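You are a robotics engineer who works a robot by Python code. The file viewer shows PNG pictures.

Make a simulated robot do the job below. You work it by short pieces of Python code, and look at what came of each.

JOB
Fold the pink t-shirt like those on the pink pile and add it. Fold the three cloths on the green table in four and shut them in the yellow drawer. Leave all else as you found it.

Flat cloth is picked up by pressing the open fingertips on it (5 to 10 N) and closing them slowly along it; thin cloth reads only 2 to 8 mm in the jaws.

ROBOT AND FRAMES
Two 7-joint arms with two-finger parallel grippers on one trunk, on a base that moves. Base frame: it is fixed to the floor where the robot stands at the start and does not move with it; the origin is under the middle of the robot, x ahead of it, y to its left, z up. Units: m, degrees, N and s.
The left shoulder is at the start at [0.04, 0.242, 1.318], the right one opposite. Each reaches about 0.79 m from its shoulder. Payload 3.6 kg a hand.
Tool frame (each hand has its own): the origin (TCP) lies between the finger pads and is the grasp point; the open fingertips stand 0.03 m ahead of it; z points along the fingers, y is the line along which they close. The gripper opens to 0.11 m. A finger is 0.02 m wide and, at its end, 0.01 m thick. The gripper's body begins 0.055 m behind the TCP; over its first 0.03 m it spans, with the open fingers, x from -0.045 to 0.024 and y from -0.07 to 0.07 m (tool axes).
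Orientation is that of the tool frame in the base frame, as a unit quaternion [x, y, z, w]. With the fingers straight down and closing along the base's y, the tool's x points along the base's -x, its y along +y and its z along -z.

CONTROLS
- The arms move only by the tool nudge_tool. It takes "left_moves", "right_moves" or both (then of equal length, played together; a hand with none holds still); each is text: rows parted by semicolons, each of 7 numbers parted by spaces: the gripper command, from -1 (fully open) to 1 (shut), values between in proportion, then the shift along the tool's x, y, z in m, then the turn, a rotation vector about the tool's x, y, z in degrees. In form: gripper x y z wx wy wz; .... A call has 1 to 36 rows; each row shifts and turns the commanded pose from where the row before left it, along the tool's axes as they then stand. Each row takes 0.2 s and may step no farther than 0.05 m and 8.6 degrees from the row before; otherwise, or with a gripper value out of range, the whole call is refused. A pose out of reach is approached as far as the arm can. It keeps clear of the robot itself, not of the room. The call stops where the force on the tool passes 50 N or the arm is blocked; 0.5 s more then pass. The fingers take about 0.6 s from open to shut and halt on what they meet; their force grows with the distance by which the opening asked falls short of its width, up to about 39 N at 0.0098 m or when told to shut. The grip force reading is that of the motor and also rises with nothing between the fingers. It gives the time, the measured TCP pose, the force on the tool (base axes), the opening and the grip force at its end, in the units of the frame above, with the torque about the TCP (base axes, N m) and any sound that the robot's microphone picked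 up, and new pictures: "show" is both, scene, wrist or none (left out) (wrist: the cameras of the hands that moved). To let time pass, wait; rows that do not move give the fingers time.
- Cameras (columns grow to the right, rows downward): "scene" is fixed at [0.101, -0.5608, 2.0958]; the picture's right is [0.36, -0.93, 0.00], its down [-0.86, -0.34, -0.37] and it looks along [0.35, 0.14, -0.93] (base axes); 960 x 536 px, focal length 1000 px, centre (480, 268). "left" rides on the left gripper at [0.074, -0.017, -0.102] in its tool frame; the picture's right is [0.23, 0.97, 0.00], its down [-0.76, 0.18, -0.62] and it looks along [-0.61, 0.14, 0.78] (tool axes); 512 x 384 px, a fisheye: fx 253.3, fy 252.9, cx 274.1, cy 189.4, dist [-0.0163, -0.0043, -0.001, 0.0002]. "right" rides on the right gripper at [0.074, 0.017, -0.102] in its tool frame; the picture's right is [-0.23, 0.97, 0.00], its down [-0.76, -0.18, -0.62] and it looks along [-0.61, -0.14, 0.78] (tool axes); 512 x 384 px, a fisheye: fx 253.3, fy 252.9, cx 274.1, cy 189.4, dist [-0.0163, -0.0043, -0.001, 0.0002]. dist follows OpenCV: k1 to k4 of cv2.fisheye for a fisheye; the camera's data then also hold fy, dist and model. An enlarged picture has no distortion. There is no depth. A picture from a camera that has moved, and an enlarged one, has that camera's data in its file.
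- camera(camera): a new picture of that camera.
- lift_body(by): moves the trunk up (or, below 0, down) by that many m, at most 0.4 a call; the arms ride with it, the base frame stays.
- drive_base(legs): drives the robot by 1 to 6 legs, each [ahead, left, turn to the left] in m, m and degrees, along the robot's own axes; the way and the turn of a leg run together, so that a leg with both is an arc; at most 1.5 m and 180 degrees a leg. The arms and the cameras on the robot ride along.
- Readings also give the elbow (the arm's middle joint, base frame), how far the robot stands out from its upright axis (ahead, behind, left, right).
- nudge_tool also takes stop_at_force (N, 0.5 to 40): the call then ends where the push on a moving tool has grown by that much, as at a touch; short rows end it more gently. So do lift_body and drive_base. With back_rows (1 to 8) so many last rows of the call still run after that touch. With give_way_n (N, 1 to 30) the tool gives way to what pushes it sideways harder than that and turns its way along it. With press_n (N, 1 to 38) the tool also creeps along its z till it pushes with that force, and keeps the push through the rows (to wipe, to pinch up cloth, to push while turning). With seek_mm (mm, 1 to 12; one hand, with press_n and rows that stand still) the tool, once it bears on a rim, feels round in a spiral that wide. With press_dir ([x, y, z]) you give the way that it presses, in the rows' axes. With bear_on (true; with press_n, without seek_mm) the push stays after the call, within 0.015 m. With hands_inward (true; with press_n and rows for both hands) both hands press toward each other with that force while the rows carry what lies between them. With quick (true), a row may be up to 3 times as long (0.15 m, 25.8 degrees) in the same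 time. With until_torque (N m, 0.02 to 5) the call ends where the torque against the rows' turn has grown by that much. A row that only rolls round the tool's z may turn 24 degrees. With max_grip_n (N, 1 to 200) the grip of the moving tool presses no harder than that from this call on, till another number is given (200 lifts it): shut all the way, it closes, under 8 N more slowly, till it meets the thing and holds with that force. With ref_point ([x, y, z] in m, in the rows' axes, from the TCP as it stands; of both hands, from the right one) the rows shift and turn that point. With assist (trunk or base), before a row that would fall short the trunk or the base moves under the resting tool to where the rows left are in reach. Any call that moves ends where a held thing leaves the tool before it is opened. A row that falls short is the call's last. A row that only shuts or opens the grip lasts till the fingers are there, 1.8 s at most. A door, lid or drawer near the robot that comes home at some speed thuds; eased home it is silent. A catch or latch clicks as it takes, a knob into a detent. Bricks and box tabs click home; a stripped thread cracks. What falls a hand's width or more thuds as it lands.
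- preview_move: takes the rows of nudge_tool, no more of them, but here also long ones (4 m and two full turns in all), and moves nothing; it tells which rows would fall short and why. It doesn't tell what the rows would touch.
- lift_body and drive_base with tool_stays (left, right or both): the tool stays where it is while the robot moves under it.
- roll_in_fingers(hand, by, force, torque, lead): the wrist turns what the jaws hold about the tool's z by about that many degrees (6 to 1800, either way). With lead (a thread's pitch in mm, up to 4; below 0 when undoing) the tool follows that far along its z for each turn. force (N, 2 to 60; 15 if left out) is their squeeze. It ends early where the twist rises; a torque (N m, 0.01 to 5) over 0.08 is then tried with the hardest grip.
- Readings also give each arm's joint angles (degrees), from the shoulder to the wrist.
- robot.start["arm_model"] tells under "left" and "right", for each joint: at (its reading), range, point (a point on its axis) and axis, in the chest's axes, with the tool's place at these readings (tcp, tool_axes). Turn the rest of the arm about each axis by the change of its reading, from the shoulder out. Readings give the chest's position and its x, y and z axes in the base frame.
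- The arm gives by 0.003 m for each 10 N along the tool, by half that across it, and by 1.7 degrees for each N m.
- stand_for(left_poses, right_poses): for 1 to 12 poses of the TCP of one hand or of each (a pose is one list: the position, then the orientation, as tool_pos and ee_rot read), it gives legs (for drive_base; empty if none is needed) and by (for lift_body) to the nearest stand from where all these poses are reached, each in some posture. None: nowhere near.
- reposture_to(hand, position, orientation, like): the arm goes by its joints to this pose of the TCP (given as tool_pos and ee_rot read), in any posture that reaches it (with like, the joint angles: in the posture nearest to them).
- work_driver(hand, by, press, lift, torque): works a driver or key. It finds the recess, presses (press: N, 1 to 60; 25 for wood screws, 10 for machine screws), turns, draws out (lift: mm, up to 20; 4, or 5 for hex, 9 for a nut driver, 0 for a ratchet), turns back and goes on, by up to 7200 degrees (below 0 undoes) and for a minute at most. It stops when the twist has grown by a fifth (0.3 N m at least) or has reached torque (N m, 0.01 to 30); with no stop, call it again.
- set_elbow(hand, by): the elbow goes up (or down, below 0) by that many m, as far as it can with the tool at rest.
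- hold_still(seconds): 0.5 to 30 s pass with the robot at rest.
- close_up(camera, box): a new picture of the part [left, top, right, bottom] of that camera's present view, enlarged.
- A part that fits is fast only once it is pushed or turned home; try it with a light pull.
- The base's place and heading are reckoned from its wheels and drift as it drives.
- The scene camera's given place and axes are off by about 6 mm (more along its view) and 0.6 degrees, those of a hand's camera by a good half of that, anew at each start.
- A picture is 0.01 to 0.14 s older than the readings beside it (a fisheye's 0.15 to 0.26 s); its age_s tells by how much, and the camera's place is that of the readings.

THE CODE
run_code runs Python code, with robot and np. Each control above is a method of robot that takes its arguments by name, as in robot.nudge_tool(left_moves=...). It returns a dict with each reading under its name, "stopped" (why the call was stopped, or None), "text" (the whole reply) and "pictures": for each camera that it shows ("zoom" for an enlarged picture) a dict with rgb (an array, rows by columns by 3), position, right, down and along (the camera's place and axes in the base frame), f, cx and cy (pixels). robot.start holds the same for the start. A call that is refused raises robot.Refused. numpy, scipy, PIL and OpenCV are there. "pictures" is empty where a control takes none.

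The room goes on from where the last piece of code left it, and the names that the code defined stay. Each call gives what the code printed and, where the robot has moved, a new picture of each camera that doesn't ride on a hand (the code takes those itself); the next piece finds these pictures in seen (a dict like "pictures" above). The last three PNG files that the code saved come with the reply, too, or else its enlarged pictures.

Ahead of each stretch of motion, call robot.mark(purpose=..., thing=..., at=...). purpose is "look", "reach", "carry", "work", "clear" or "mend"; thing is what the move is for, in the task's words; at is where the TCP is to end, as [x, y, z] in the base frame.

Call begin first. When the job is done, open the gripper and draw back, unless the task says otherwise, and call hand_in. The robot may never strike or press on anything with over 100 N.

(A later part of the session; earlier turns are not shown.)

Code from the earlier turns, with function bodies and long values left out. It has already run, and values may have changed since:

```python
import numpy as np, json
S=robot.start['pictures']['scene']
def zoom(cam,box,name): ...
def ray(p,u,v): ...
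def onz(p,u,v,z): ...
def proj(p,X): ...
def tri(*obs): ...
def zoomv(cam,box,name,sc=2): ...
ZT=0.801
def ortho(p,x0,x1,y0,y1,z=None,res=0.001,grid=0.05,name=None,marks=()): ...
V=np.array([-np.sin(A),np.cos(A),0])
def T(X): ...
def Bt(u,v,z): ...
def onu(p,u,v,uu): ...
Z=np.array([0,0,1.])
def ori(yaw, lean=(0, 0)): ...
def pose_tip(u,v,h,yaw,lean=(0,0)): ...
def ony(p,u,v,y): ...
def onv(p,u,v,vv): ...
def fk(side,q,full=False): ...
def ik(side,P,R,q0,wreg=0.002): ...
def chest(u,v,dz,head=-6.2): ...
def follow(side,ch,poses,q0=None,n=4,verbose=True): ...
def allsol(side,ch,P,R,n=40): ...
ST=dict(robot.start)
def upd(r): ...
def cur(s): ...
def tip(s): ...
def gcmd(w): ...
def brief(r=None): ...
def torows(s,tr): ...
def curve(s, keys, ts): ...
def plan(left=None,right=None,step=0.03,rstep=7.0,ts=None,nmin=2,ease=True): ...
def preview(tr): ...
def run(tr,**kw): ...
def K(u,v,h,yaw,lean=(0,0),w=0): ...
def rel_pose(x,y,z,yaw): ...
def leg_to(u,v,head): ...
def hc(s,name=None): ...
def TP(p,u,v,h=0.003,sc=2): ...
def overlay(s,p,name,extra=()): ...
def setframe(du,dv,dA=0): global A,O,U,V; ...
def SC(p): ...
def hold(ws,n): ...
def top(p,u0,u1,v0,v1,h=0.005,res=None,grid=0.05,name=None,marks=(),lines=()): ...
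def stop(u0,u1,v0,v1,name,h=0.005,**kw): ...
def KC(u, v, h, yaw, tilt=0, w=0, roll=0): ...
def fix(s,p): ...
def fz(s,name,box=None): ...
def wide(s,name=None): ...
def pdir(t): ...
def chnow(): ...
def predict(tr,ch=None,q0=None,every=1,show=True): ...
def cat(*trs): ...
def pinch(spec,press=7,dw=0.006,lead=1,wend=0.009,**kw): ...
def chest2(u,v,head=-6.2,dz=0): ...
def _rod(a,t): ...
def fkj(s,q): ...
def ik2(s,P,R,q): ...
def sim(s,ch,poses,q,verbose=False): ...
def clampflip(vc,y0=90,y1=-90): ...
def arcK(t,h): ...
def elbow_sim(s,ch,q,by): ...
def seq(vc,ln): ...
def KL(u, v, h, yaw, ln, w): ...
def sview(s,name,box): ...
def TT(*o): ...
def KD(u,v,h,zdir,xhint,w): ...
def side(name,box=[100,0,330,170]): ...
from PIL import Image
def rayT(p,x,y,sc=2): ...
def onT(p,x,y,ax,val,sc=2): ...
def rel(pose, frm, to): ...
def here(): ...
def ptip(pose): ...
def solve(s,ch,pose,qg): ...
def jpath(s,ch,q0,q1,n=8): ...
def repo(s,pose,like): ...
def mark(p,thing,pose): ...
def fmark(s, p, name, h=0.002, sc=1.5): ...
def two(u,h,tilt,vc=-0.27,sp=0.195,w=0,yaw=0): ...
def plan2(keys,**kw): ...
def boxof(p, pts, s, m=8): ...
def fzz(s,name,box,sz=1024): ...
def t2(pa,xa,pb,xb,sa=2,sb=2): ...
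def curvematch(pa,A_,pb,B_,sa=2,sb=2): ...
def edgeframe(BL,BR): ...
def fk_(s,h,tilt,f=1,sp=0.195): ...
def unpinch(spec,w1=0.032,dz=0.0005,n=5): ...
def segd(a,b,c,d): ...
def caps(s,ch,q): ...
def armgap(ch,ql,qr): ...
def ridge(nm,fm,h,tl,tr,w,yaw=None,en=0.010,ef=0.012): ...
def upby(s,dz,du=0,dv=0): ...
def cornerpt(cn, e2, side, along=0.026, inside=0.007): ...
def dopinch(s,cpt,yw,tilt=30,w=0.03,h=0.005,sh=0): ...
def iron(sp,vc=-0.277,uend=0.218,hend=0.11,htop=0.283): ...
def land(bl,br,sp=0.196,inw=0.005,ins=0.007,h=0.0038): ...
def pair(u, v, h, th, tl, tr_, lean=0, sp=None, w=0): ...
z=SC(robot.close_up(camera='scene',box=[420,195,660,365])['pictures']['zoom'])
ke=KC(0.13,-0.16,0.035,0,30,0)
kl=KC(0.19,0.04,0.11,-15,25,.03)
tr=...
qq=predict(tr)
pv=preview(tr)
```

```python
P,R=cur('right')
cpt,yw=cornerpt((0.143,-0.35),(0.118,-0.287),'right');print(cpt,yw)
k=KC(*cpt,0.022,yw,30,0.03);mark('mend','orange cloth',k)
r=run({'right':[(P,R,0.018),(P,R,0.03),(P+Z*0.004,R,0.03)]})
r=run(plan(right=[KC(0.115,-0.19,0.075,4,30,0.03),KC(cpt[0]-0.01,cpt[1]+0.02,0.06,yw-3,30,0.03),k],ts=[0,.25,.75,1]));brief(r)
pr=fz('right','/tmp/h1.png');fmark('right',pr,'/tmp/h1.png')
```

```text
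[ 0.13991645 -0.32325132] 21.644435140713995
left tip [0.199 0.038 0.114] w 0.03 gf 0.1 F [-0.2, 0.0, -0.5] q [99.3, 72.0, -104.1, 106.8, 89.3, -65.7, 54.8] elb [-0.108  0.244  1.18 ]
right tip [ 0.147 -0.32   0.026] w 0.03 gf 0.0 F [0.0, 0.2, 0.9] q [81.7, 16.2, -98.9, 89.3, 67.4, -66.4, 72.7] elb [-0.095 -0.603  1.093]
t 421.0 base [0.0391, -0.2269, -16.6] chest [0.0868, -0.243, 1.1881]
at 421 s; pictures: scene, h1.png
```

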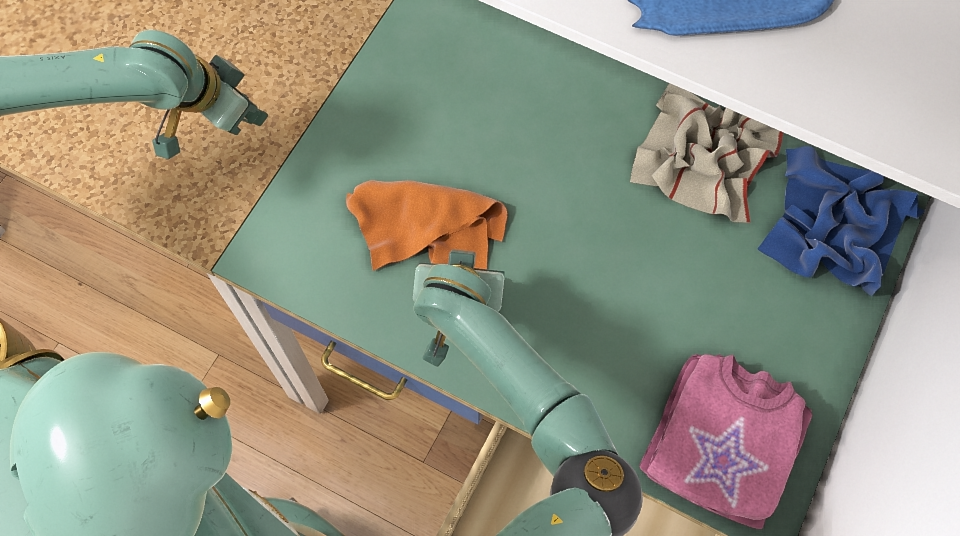

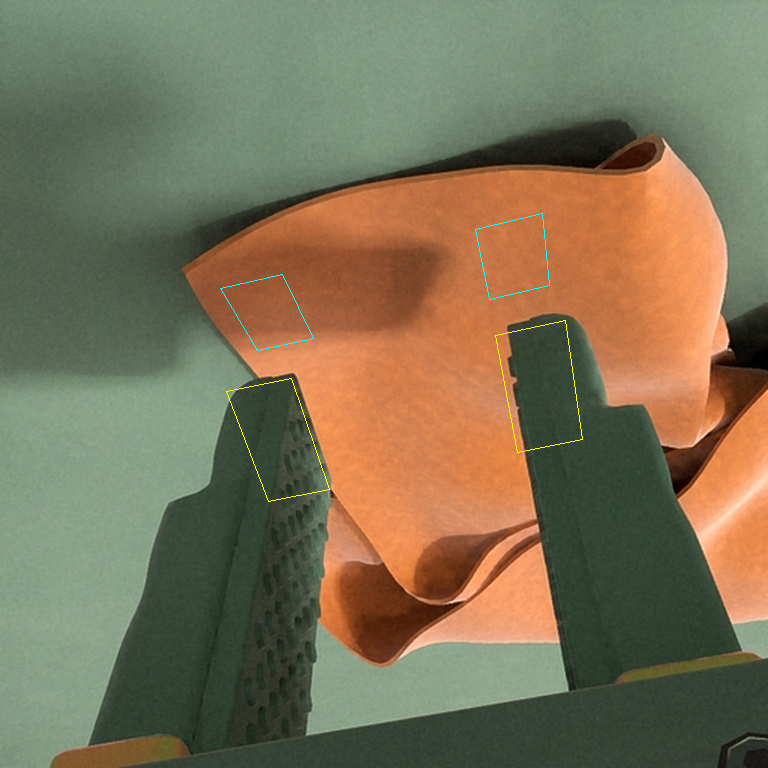

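```python
def scenept(u,v,h=0.003): return proj(SC(S),Bt(u,v,ZT+h))
def tri_sc(p,x,y,u,v,sc=1.5):
    q=scenept(u,v);return TT((p,x/sc,y/sc),(SC(S),q[0],q[1]))
c1,e=tri_sc(pr,183,270,0.147,-0.352);print(c1,e)
c2,e=tri_sc(pr,662,138,0.121,-0.288);print(c2,e)
for x,y in[(300,203),(430,170),(560,166)]: print([TP(pr,x,y,hh,1.5) for hh in(0.004,0.008,0.012)])
```

```text
[np.float64(0.148), np.float64(-0.352), np.float64(-0.001)] [0.0005, 0.0005]
[np.float64(0.123), np.float64(-0.285), np.float64(-0.005)] [0.0017, 0.0017]
[array([ 0.127, -0.336]), array([ 0.123, -0.337]), array([ 0.119, -0.337])]
[array([ 0.121, -0.319]), array([ 0.117, -0.321]), array([ 0.113, -0.322])]
[array([ 0.119, -0.301]), array([ 0.115, -0.303]), array([ 0.111, -0.306])]
at 421 s; pictures: none, as the robot has not moved
```

```python
a_=np.radians(yw);nn=np.array([np.cos(a_),np.sin(a_)])
r=dopinch('right',cpt-0.007*nn,yw)
pr=fz('right','/tmp/h0.png')
if ST['right_grip_force']>10:
    kr=KC(0.16,-0.235,0.372,0,38,0);mark('mend','orange cloth',kr)
    tr=plan(right=[KC(0.14,-0.30,0.12,15,30,0),kr],ts=[0,.33,1],step=0.025);pv=preview(tr)
    if 'every row is in reach' in pv['text']:
        r=run(tr);brief(r)
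        pl=wide('left','/tmp/h1.png');pr=wide('right','/tmp/h2.png')
```

```text
pressed [ 0.141 -0.322  0.006] [0.0, 0.1, 1.5]
pinched [ 0.141 -0.322  0.006] w 0.002 gf 38.9 429.9
every row is in reach
left tip [0.199 0.038 0.114] w 0.03 gf 0.0 F [0.0, 0.1, -0.4] q [99.3, 71.9, -104.1, 106.8, 89.3, -65.6, 54.8] elb [-0.108  0.244  1.18 ]
right tip [ 0.169 -0.235  0.375] w 0.002 gf 38.9 F [-0.4, 0.4, 0.3] q [119.5, -3.4, -84.8, 77.1, 106.3, -103.4, 103.2] elb [-0.081 -0.497  1.299]
t 433.7 base [0.0391, -0.227, -16.6] chest [0.0869, -0.2429, 1.1881]
at 434 s; pictures: scene, h0.png, h1.png, h2.png
```

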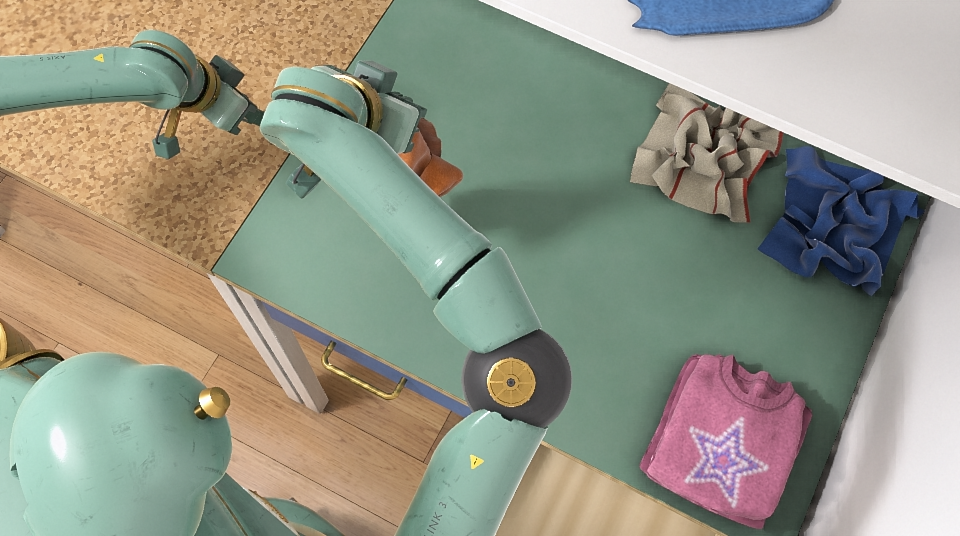

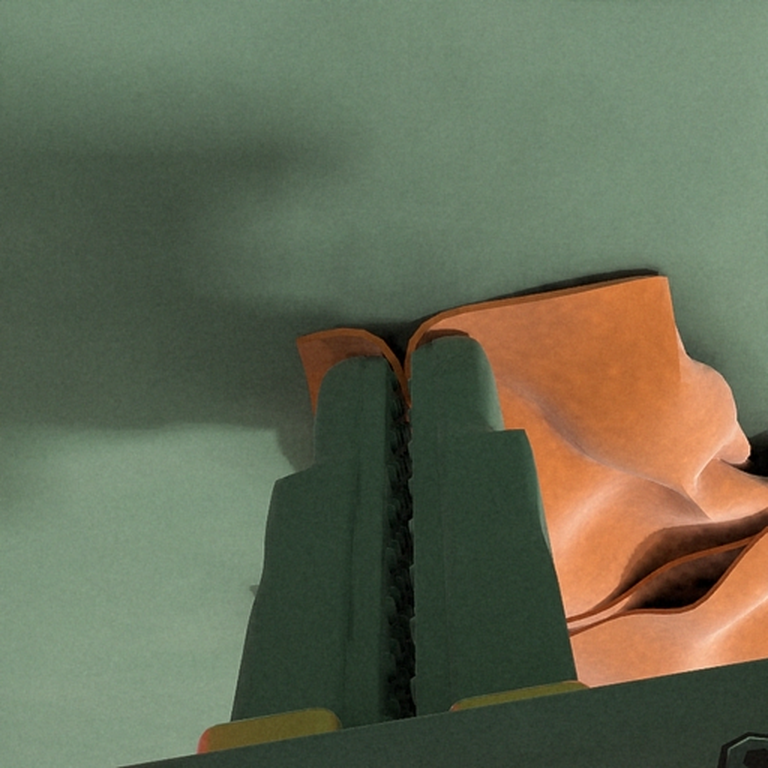

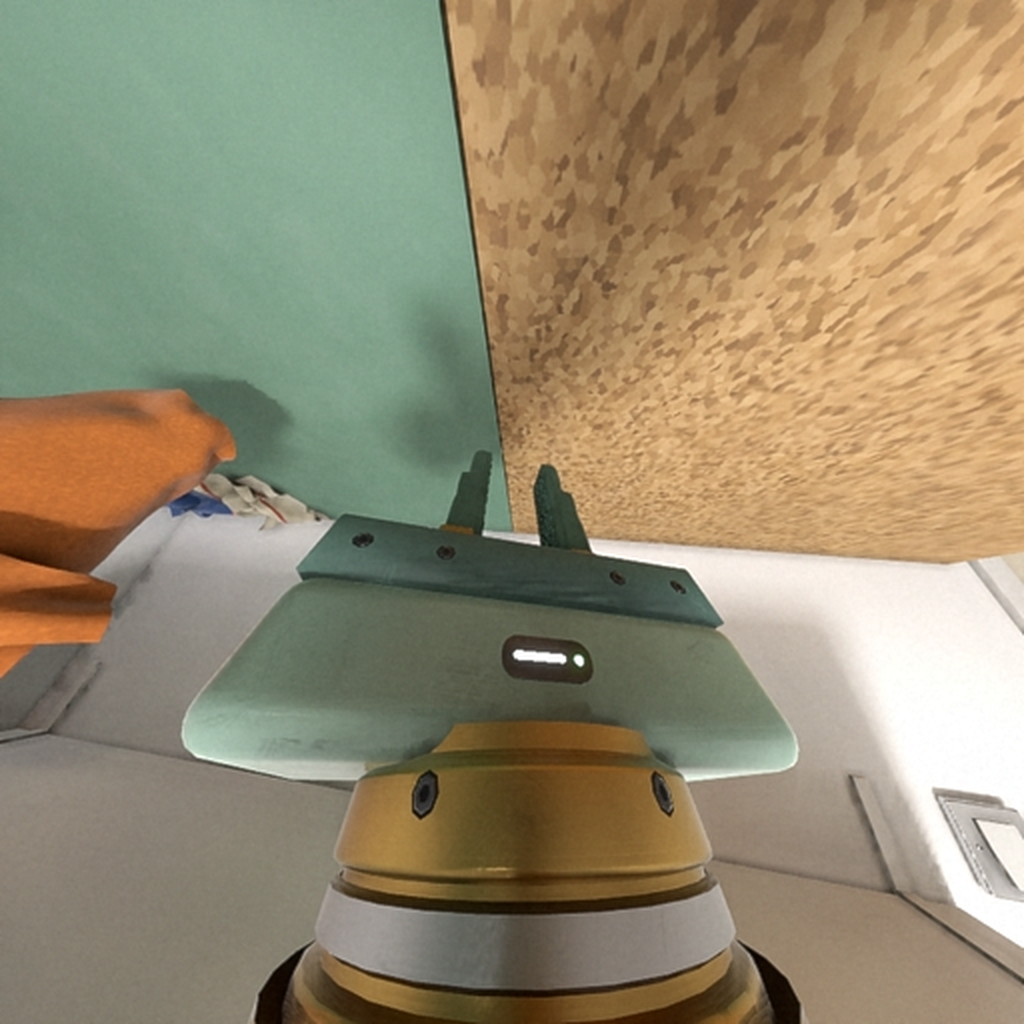

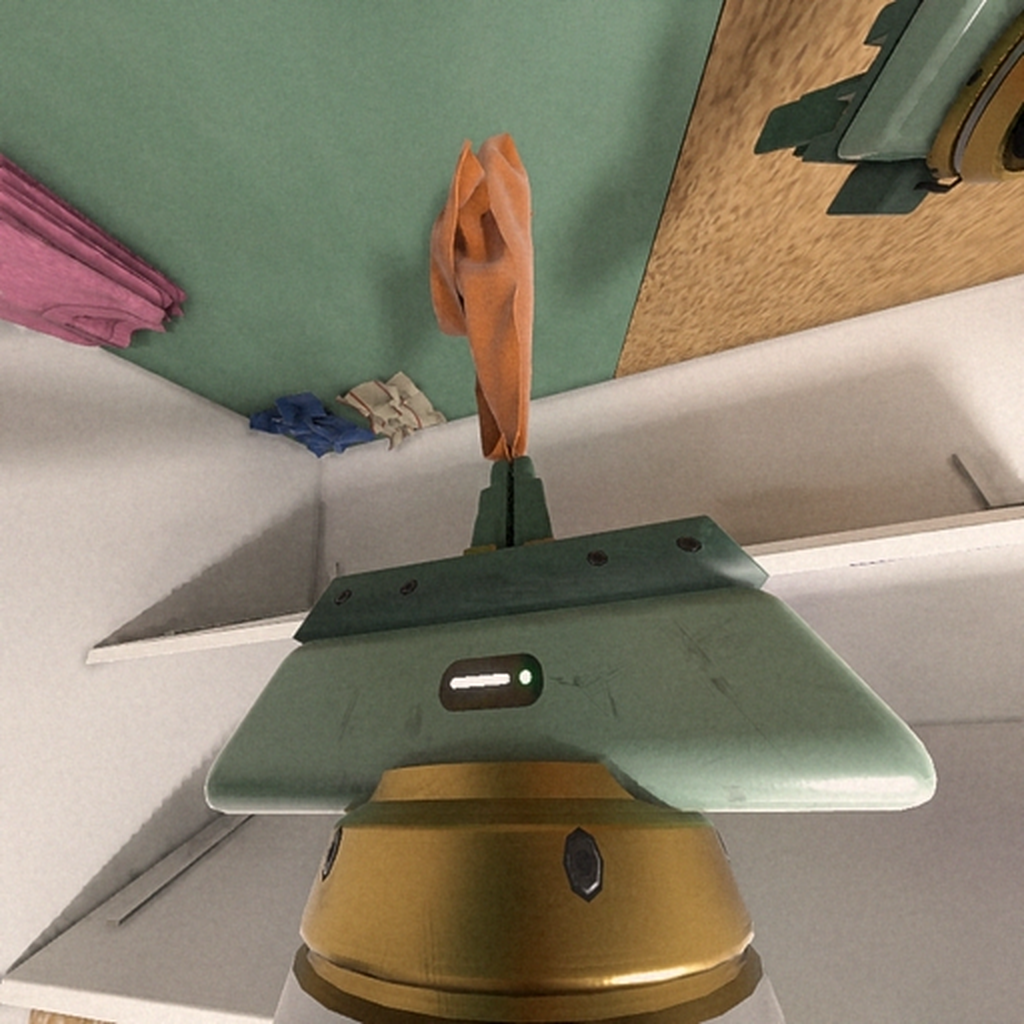

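```python
a=fzz('left','/tmp/h1.png',[0,90,150,300])
b=fzz('right','/tmp/h2.png',[200,0,350,150])
c=robot.camera(camera='left')['pictures']['left'];Image.fromarray(c['rgb']).resize((1280,960),Image.LANCZOS).save('/tmp/h3.png')
```

```text
at 439 s; pictures: h1.png, h2.png, h3.png
```

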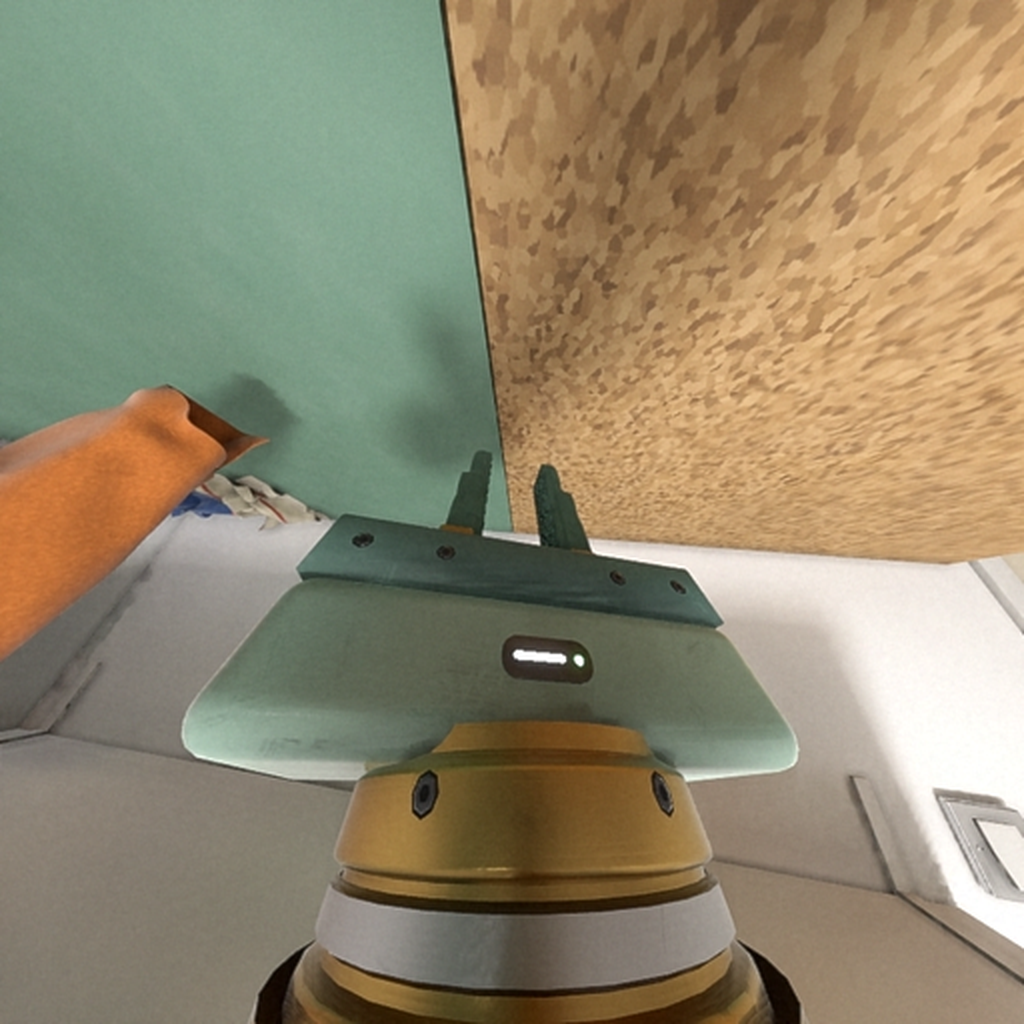

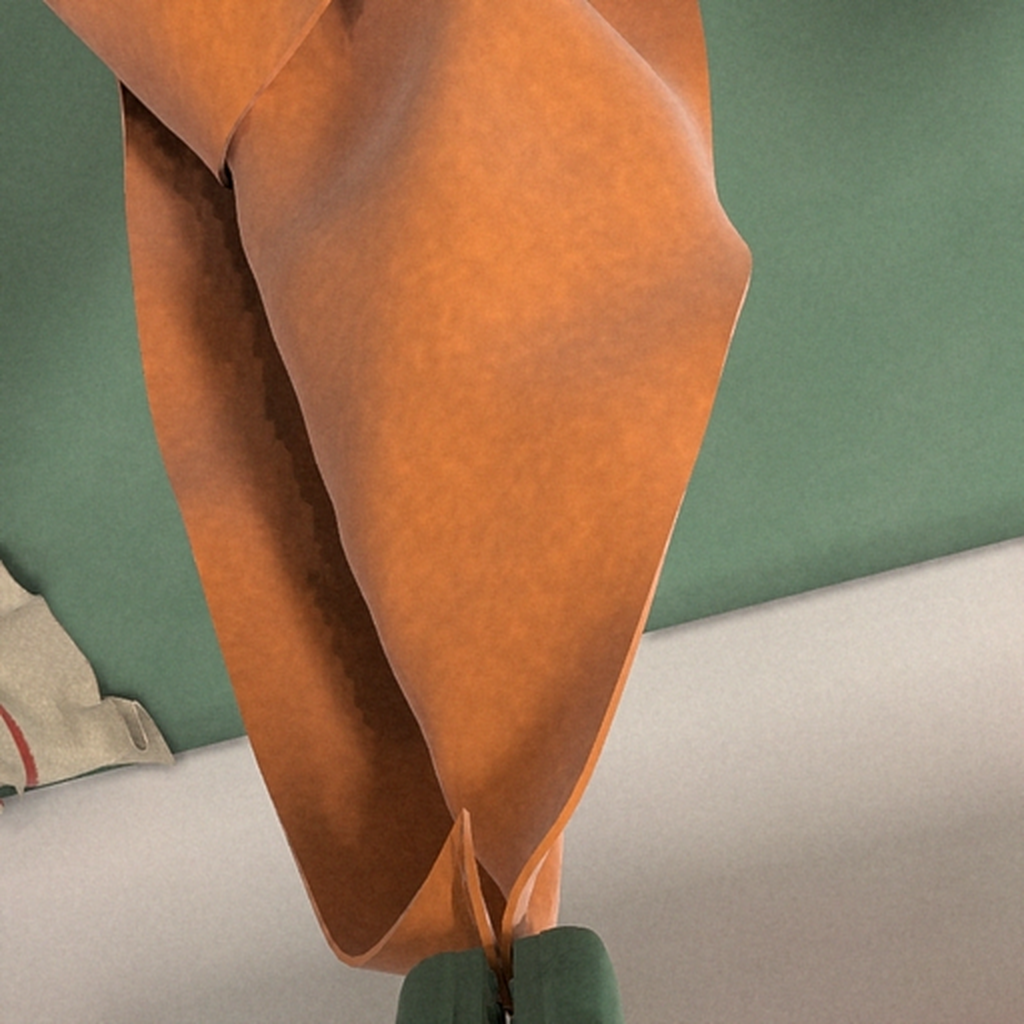

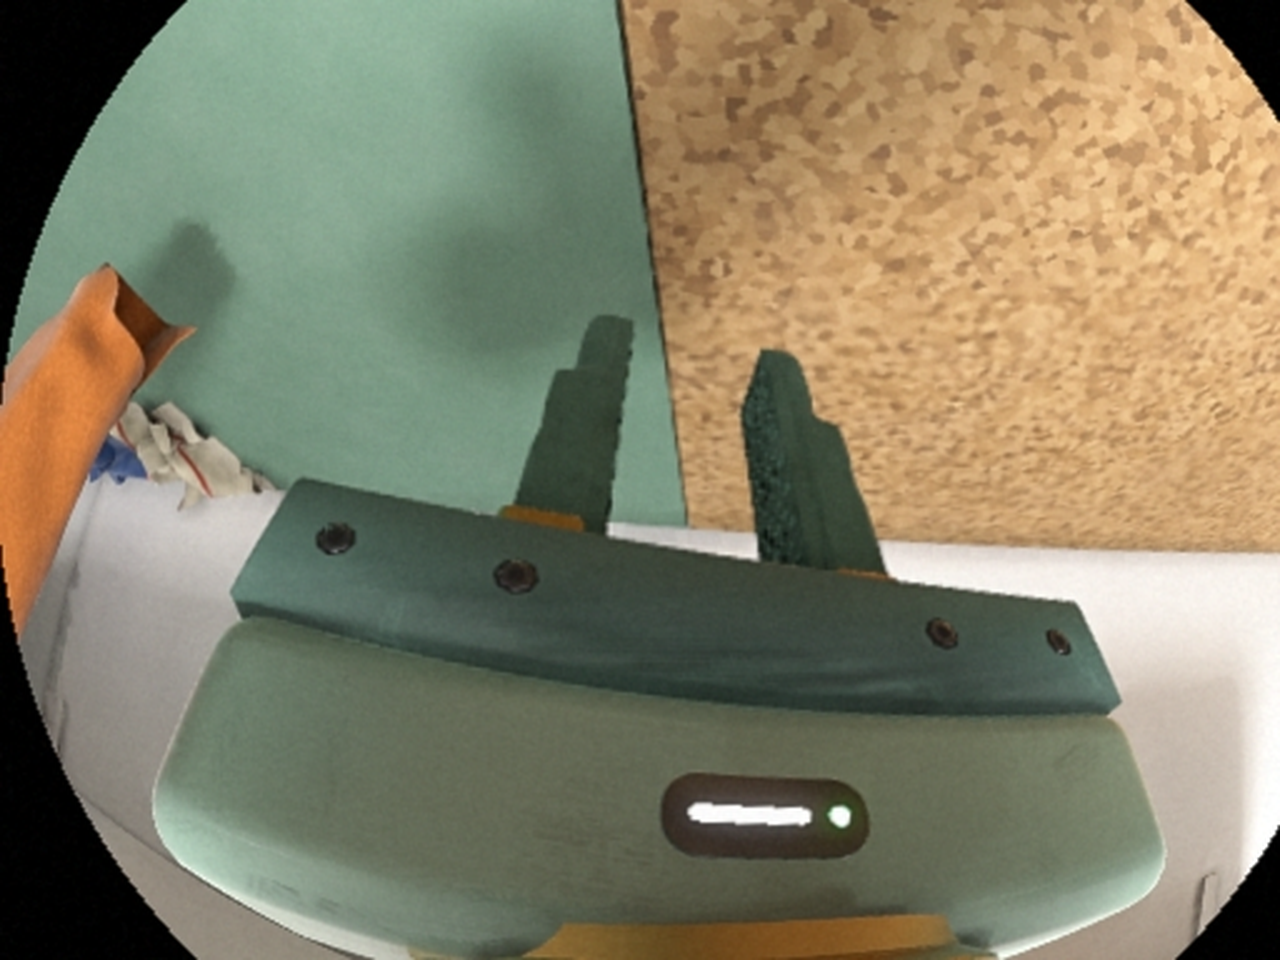

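```python
pr=wide('right');I=Image.fromarray(pr['rgb']).crop((170,30,330,250)).resize((800,1100),Image.LANCZOS);I.save('/tmp/h2.png')
pl=wide('left','/tmp/h1.png')
z=SC(robot.close_up(camera='scene',box=[370,100,500,230])['pictures']['zoom']);Image.fromarray(z['rgb']).save('/tmp/z1.png')
```

```text
at 441 s; pictures: h2.png, h1.png, z1.png
```

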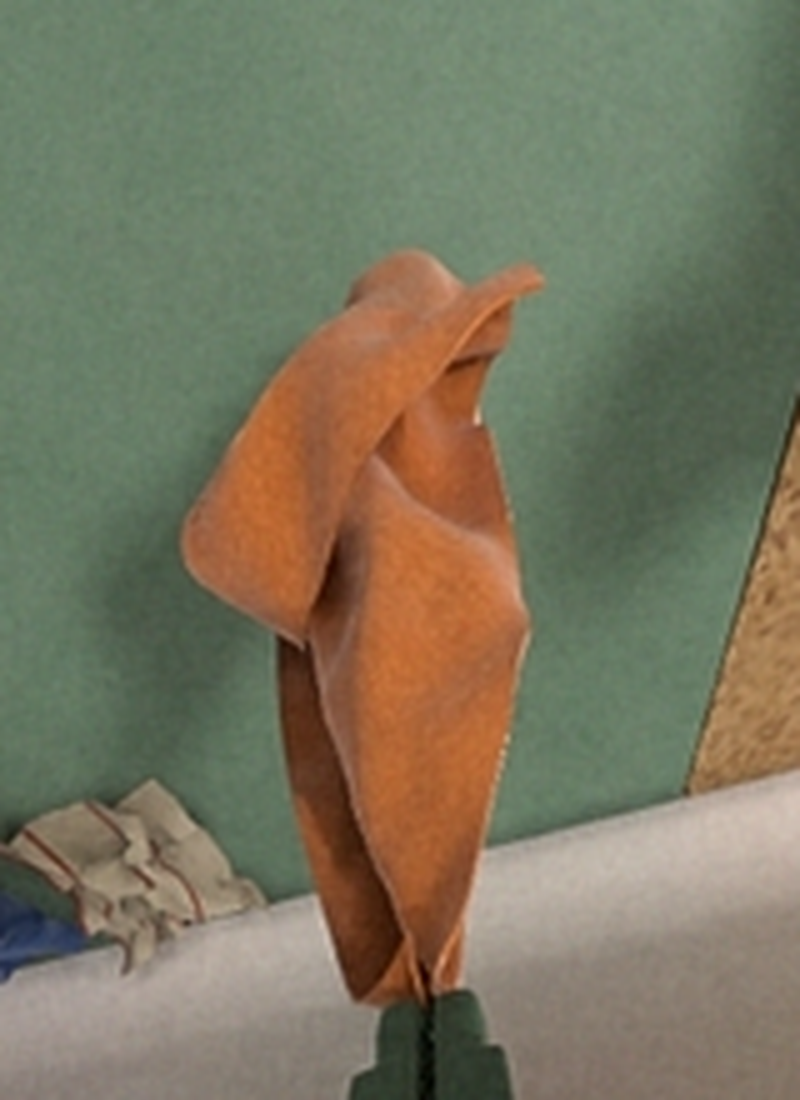

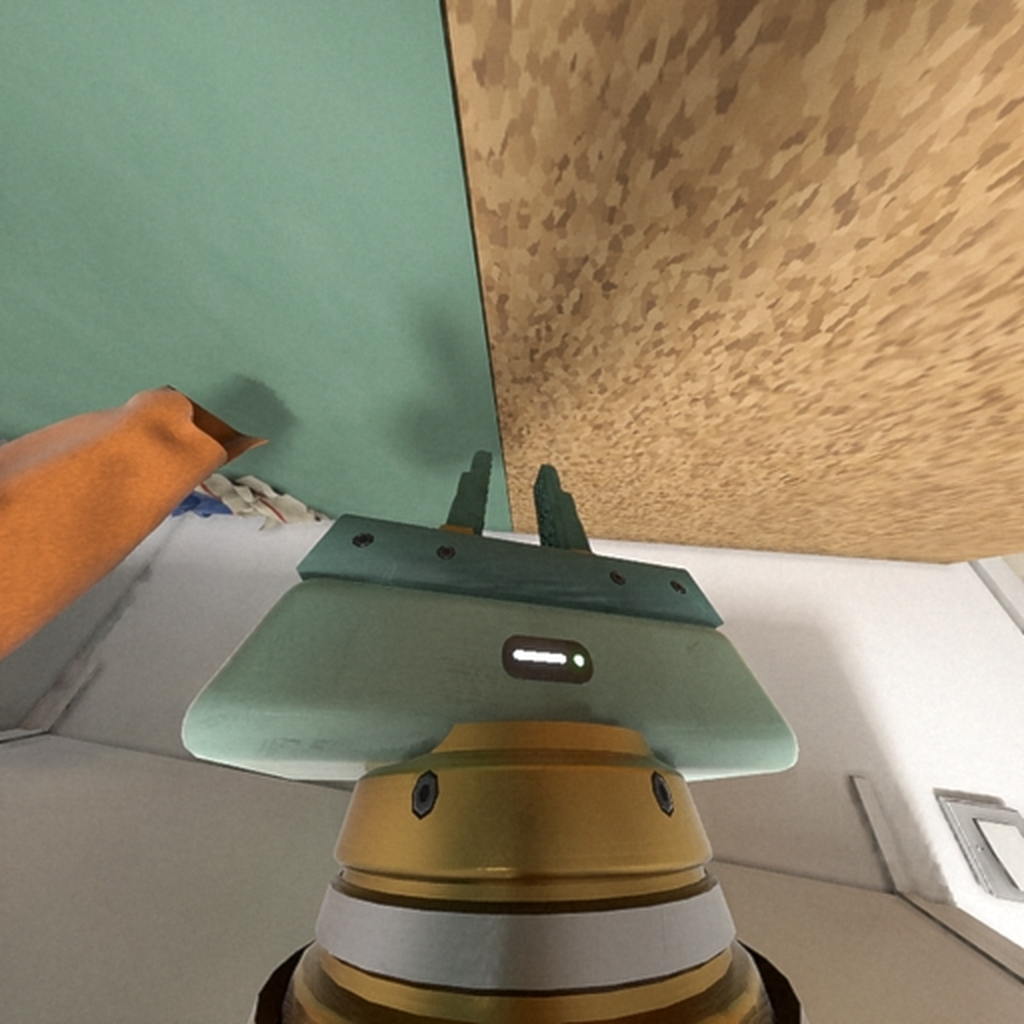

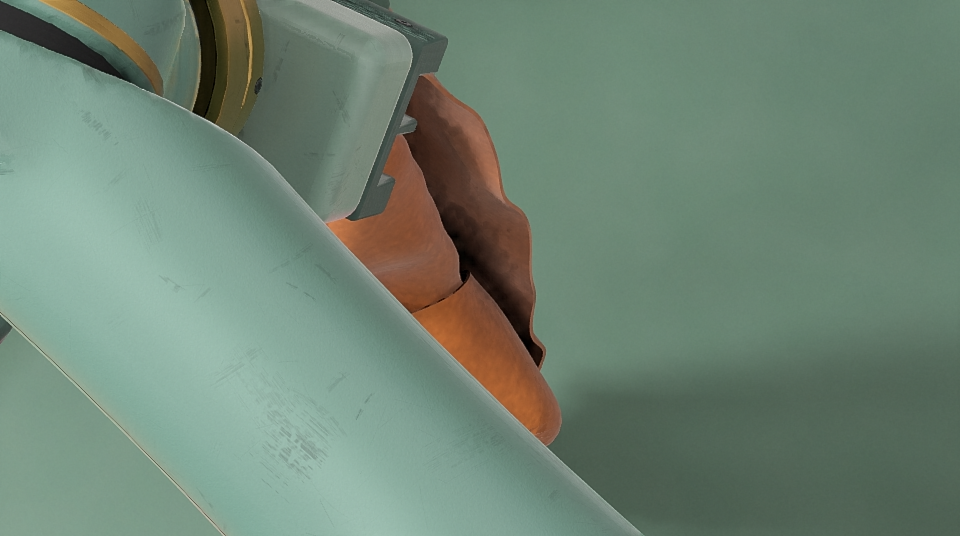

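```python
r=upd(robot.hold_still(seconds=2))
pr=wide('right');I=Image.fromarray(pr['rgb']).crop((170,30,330,250)).resize((800,1100),Image.LANCZOS);I.save('/tmp/h2.png')
```

```text
at 443 s; pictures: scene, h2.png
```

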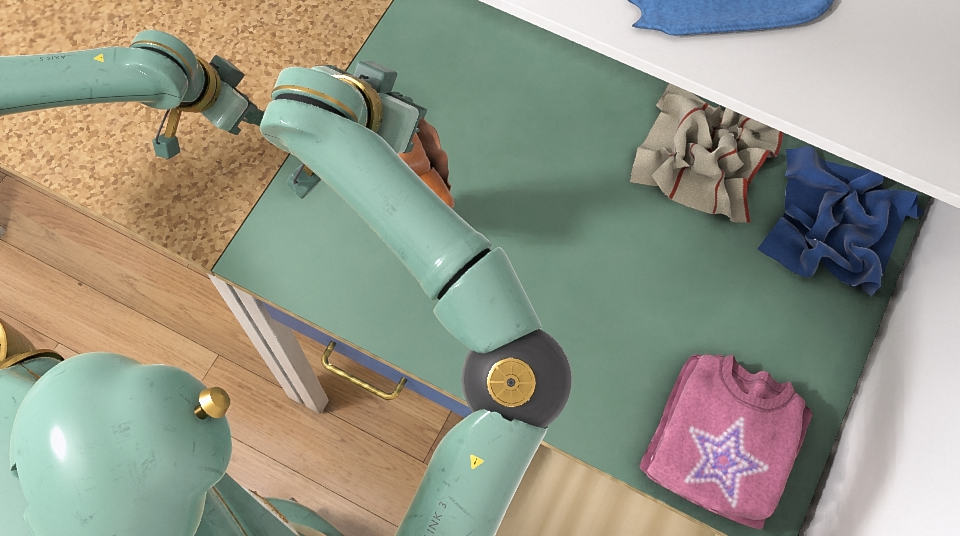

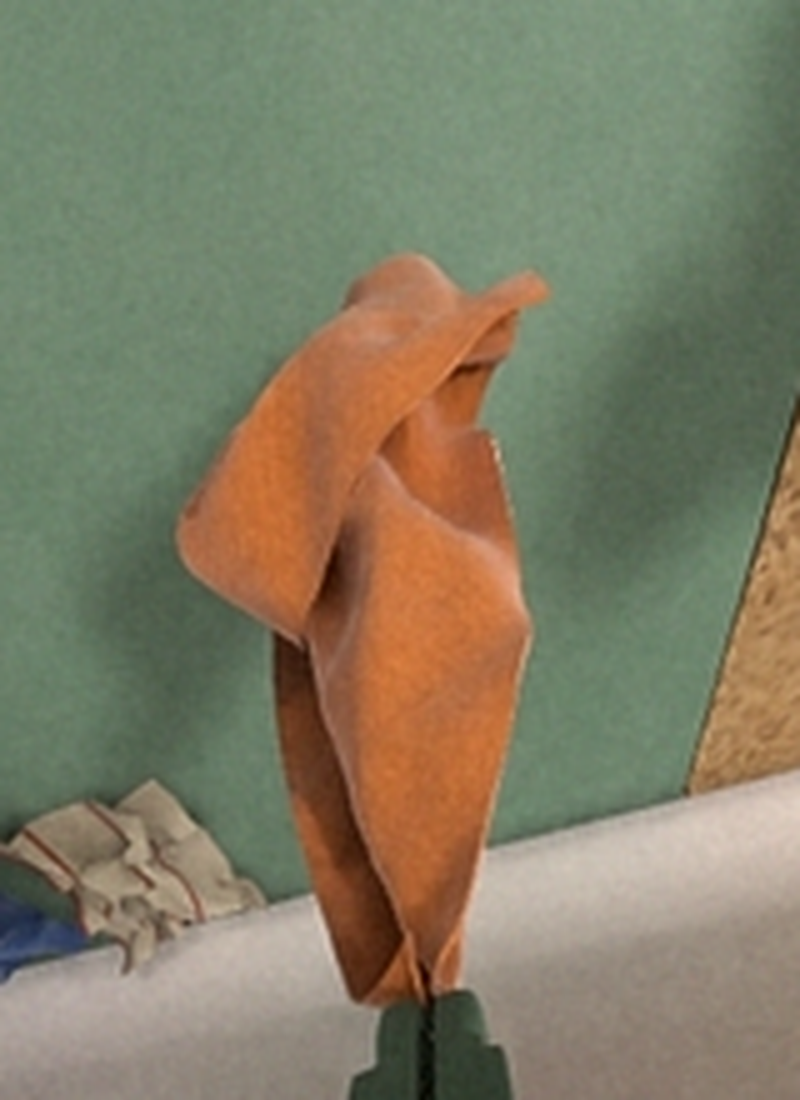

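```python
P,R=cur('right');mark('mend','orange cloth',P)
offs=[(-0.05,0.02),(0.06,-0.03),(-0.05,0.03),(0.06,-0.03),(-0.05,0.02),(0,0),(0,0)]
r=run({'right':[(P+Z*a_+V*b_,R,0) for a_,b_ in offs]},quick=True);brief(r)
r=upd(robot.hold_still(seconds=1.5))
pr=wide('right');I=Image.fromarray(pr['rgb']).crop((170,30,330,250)).resize((800,1100),Image.LANCZOS);I.save('/tmp/h2.png')
pl=wide('left','/tmp/h1.png')
```

```text
left tip [0.199 0.038 0.114] w 0.03 gf 0.0 F [-0.2, 0.2, -0.4] q [99.3, 72.0, -104.1, 106.8, 89.3, -65.6, 54.8] elb [-0.108  0.244  1.18 ]
right tip [ 0.17  -0.235  0.375] w 0.002 gf 39.3 F [-0.3, 0.4, 0.5] q [119.7, -3.5, -85.2, 76.6, 106.3, -103.0, 102.8] elb [-0.081 -0.496  1.3  ]
t 445.2 base [0.0391, -0.2269, -16.6] chest [0.0866, -0.2431, 1.1882]
at 447 s; pictures: scene, h2.png, h1.png
```

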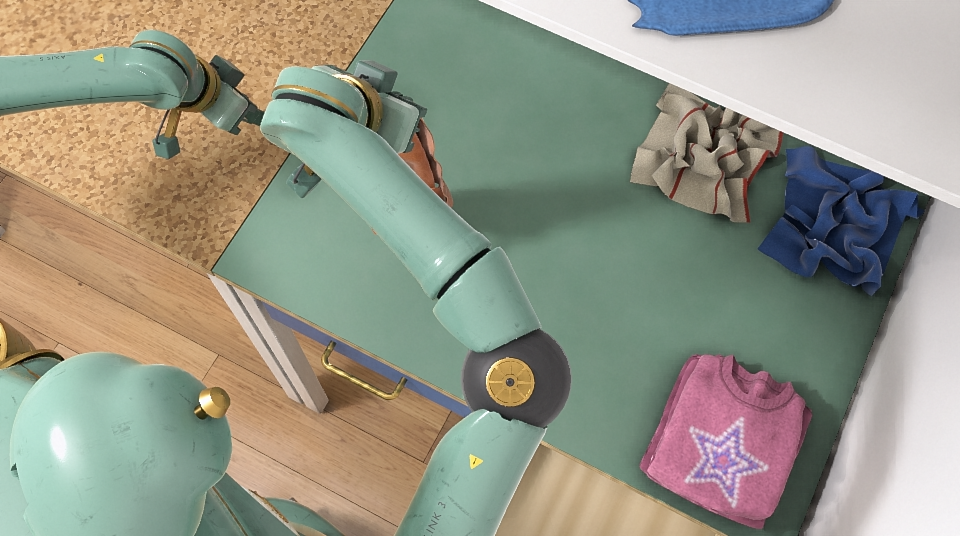

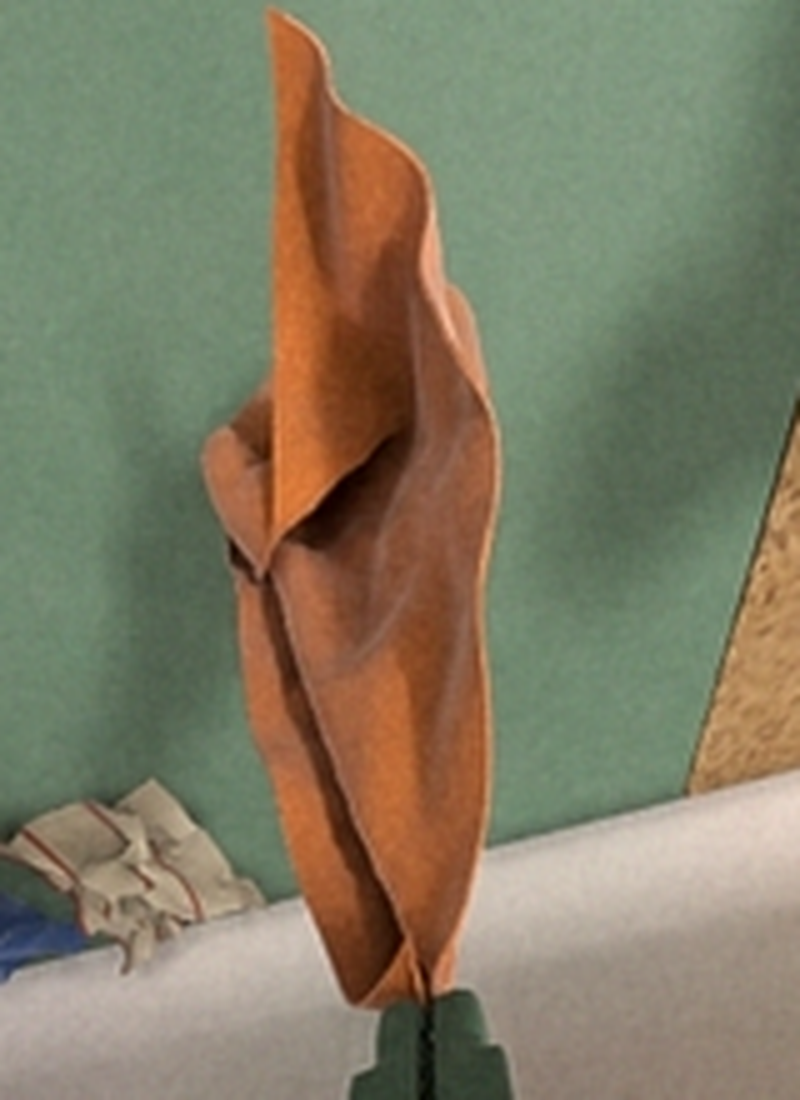

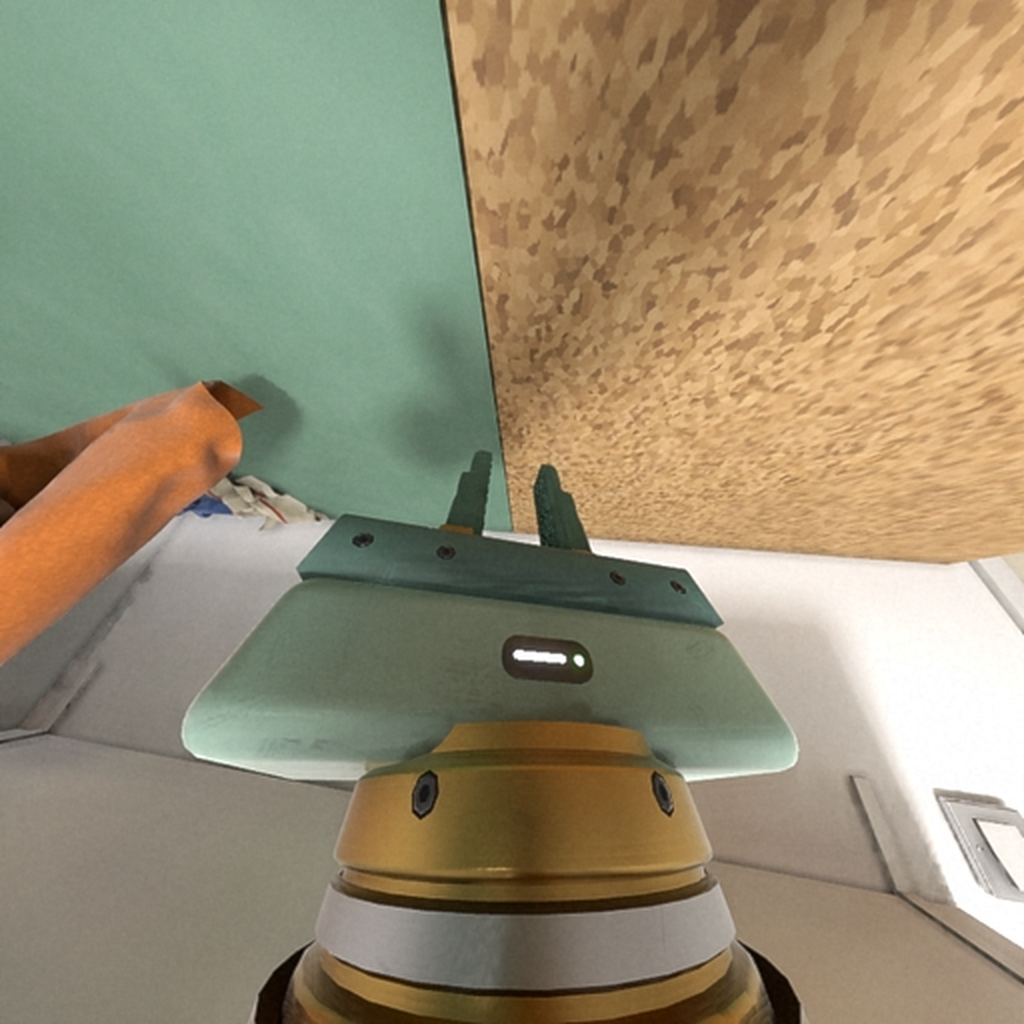

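```python
ke=KC(0.11,-0.50,0.035,0,30,0);mark('mend','orange cloth',ke)
kl=KC(0.12,-0.10,0.10,0,28,.03)
tr=plan(left=[KC(0.19,0.035,0.11,-15,25,.03),KC(0.16,-0.02,0.11,-8,26,.03),kl],right=[KC(0.16,-0.28,0.24,0,33,0),KC(0.14,-0.39,0.11,0,30,0),ke],step=0.022);predict(tr);pv=preview(tr)
if 'every row is in reach' in pv['text']:
    r=run(tr);brief(r)
    zz=stop(0.0,0.35,-0.53,-0.15,'/tmp/t1.png',0.003)
    b=fzz('right','/tmp/h2.png',[240,20,480,240])
```

```text
left end q [  98.   53. -107.  125.   77.  -89.  118.] maxerr [0. 0.] elbow v min 0.173 z 1.18..1.18 u max -0.03 end elbow [-0.032  0.173  1.176] wrist end [ 0.025 -0.1    1.1  ] z max 1.11
right end q [  85.   41. -102.  105.   64.  -70.   88.] maxerr [0. 0.] elbow v min -0.715 z 1.12..1.29 u max -0.07 end elbow [-0.163 -0.715  1.121] wrist end [ 0.009 -0.5    1.032] z max 1.34
every row is in reach
left tip [ 0.129 -0.1    0.104] w 0.03 gf 0.0 F [-0.1, 0.3, -0.1] q [98.5, 52.6, -107.6, 124.9, 76.9, -89.3, 118.0] elb [-0.032  0.172  1.176]
right tip [ 0.117 -0.501  0.041] w 0.002 gf 39.5 F [0.0, 0.5, 0.7] q [84.3, 41.2, -100.3, 106.0, 64.7, -71.5, 88.3] elb [-0.166 -0.717  1.118]
t 452.9 base [0.0391, -0.227, -16.6] chest [0.087, -0.243, 1.1875]
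at 453 s; pictures: scene, t1.png, h2.png
```

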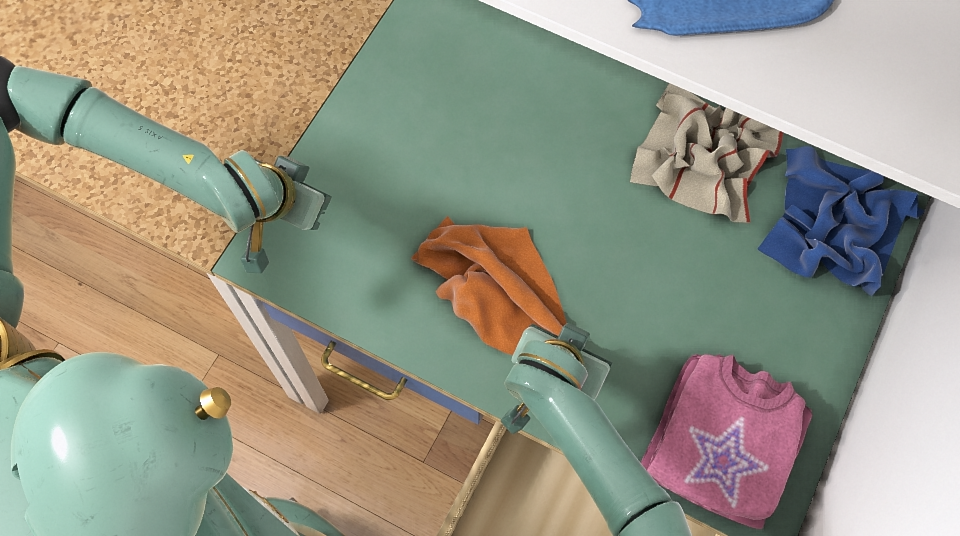

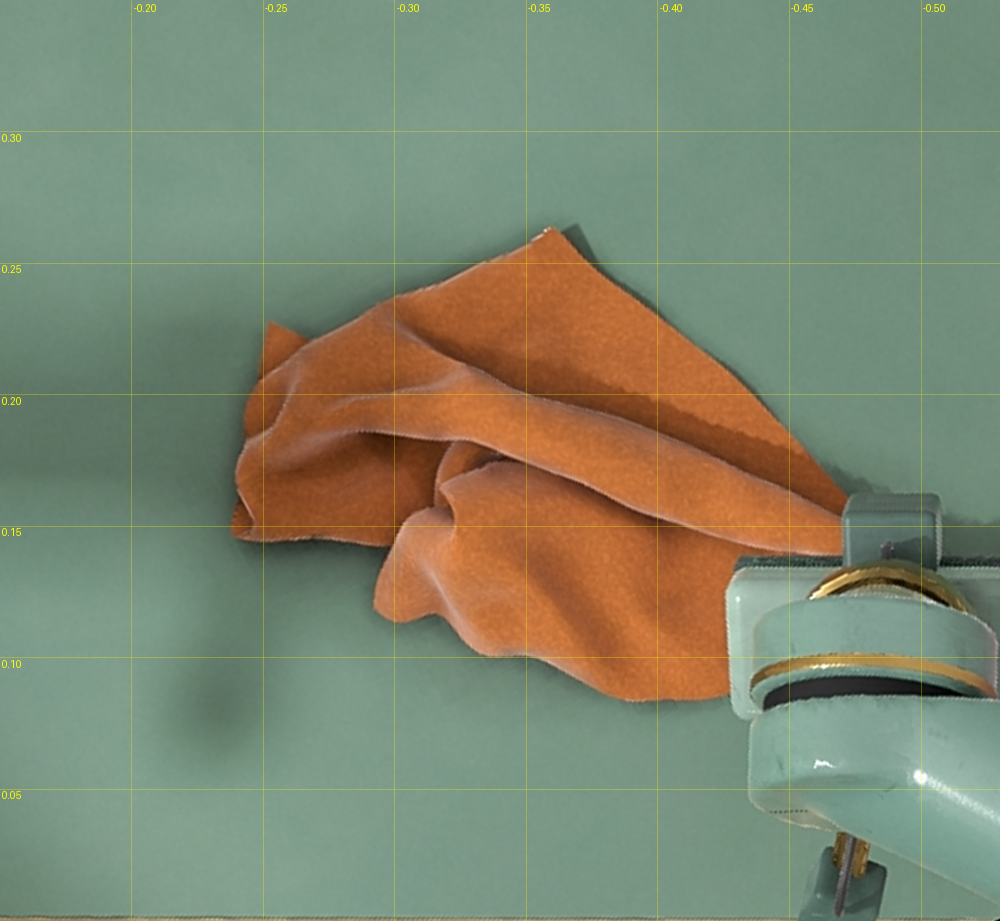

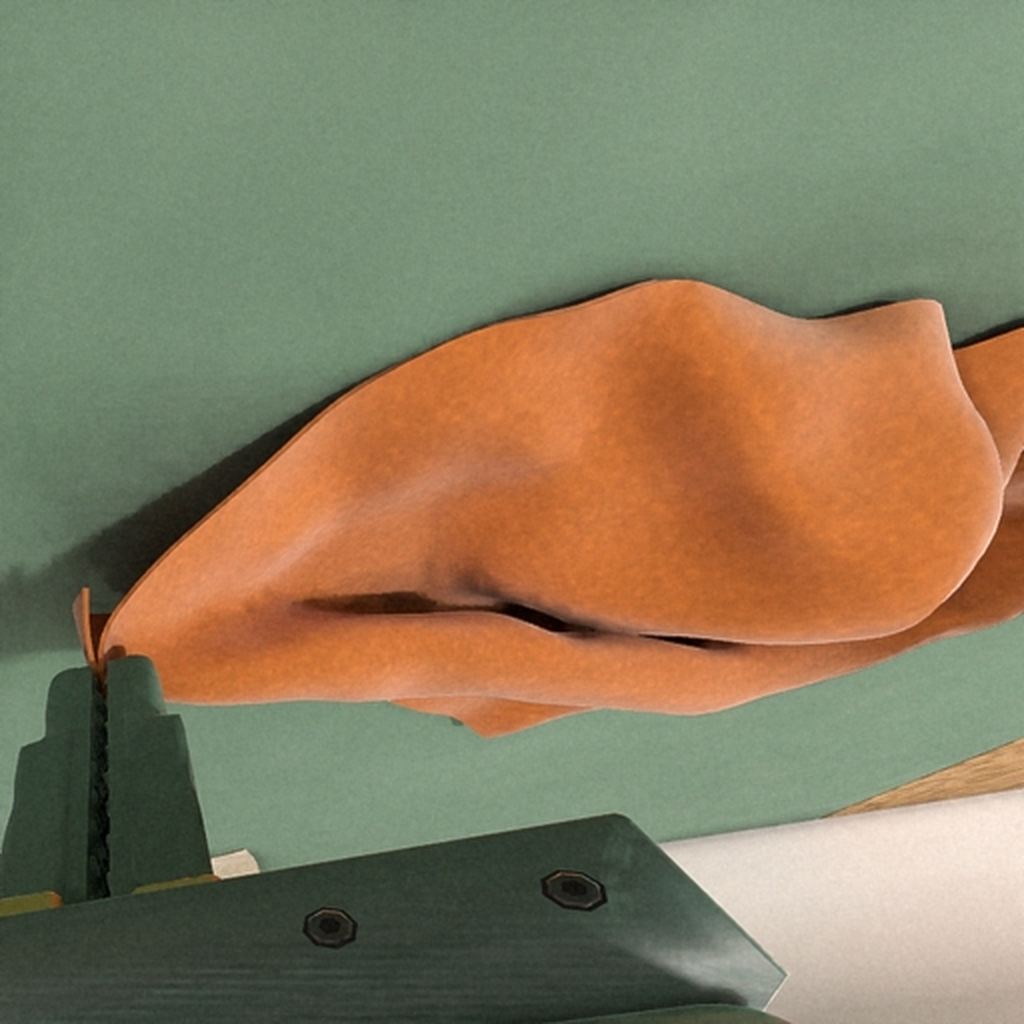

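```python
brief()
ps=stop(0.0,0.4,-0.6,-0.15,'a.png')
pl=wide('left','b.png'); pr=wide('right','c.png')
```

```text
left tip [ 0.129 -0.1    0.104] w 0.03 gf 0.0 F [-0.1, 0.3, -0.1] q [98.5, 52.6, -107.6, 124.9, 76.9, -89.3, 118.0] elb [-0.032  0.172  1.176]
right tip [ 0.117 -0.501  0.041] w 0.002 gf 39.5 F [0.0, 0.5, 0.7] q [84.3, 41.2, -100.3, 106.0, 64.7, -71.5, 88.3] elb [-0.166 -0.717  1.118]
t 452.9 base [0.0391, -0.227, -16.6] chest [0.087, -0.243, 1.1875]
at 453 s; pictures: a.png, b.png, c.png
```

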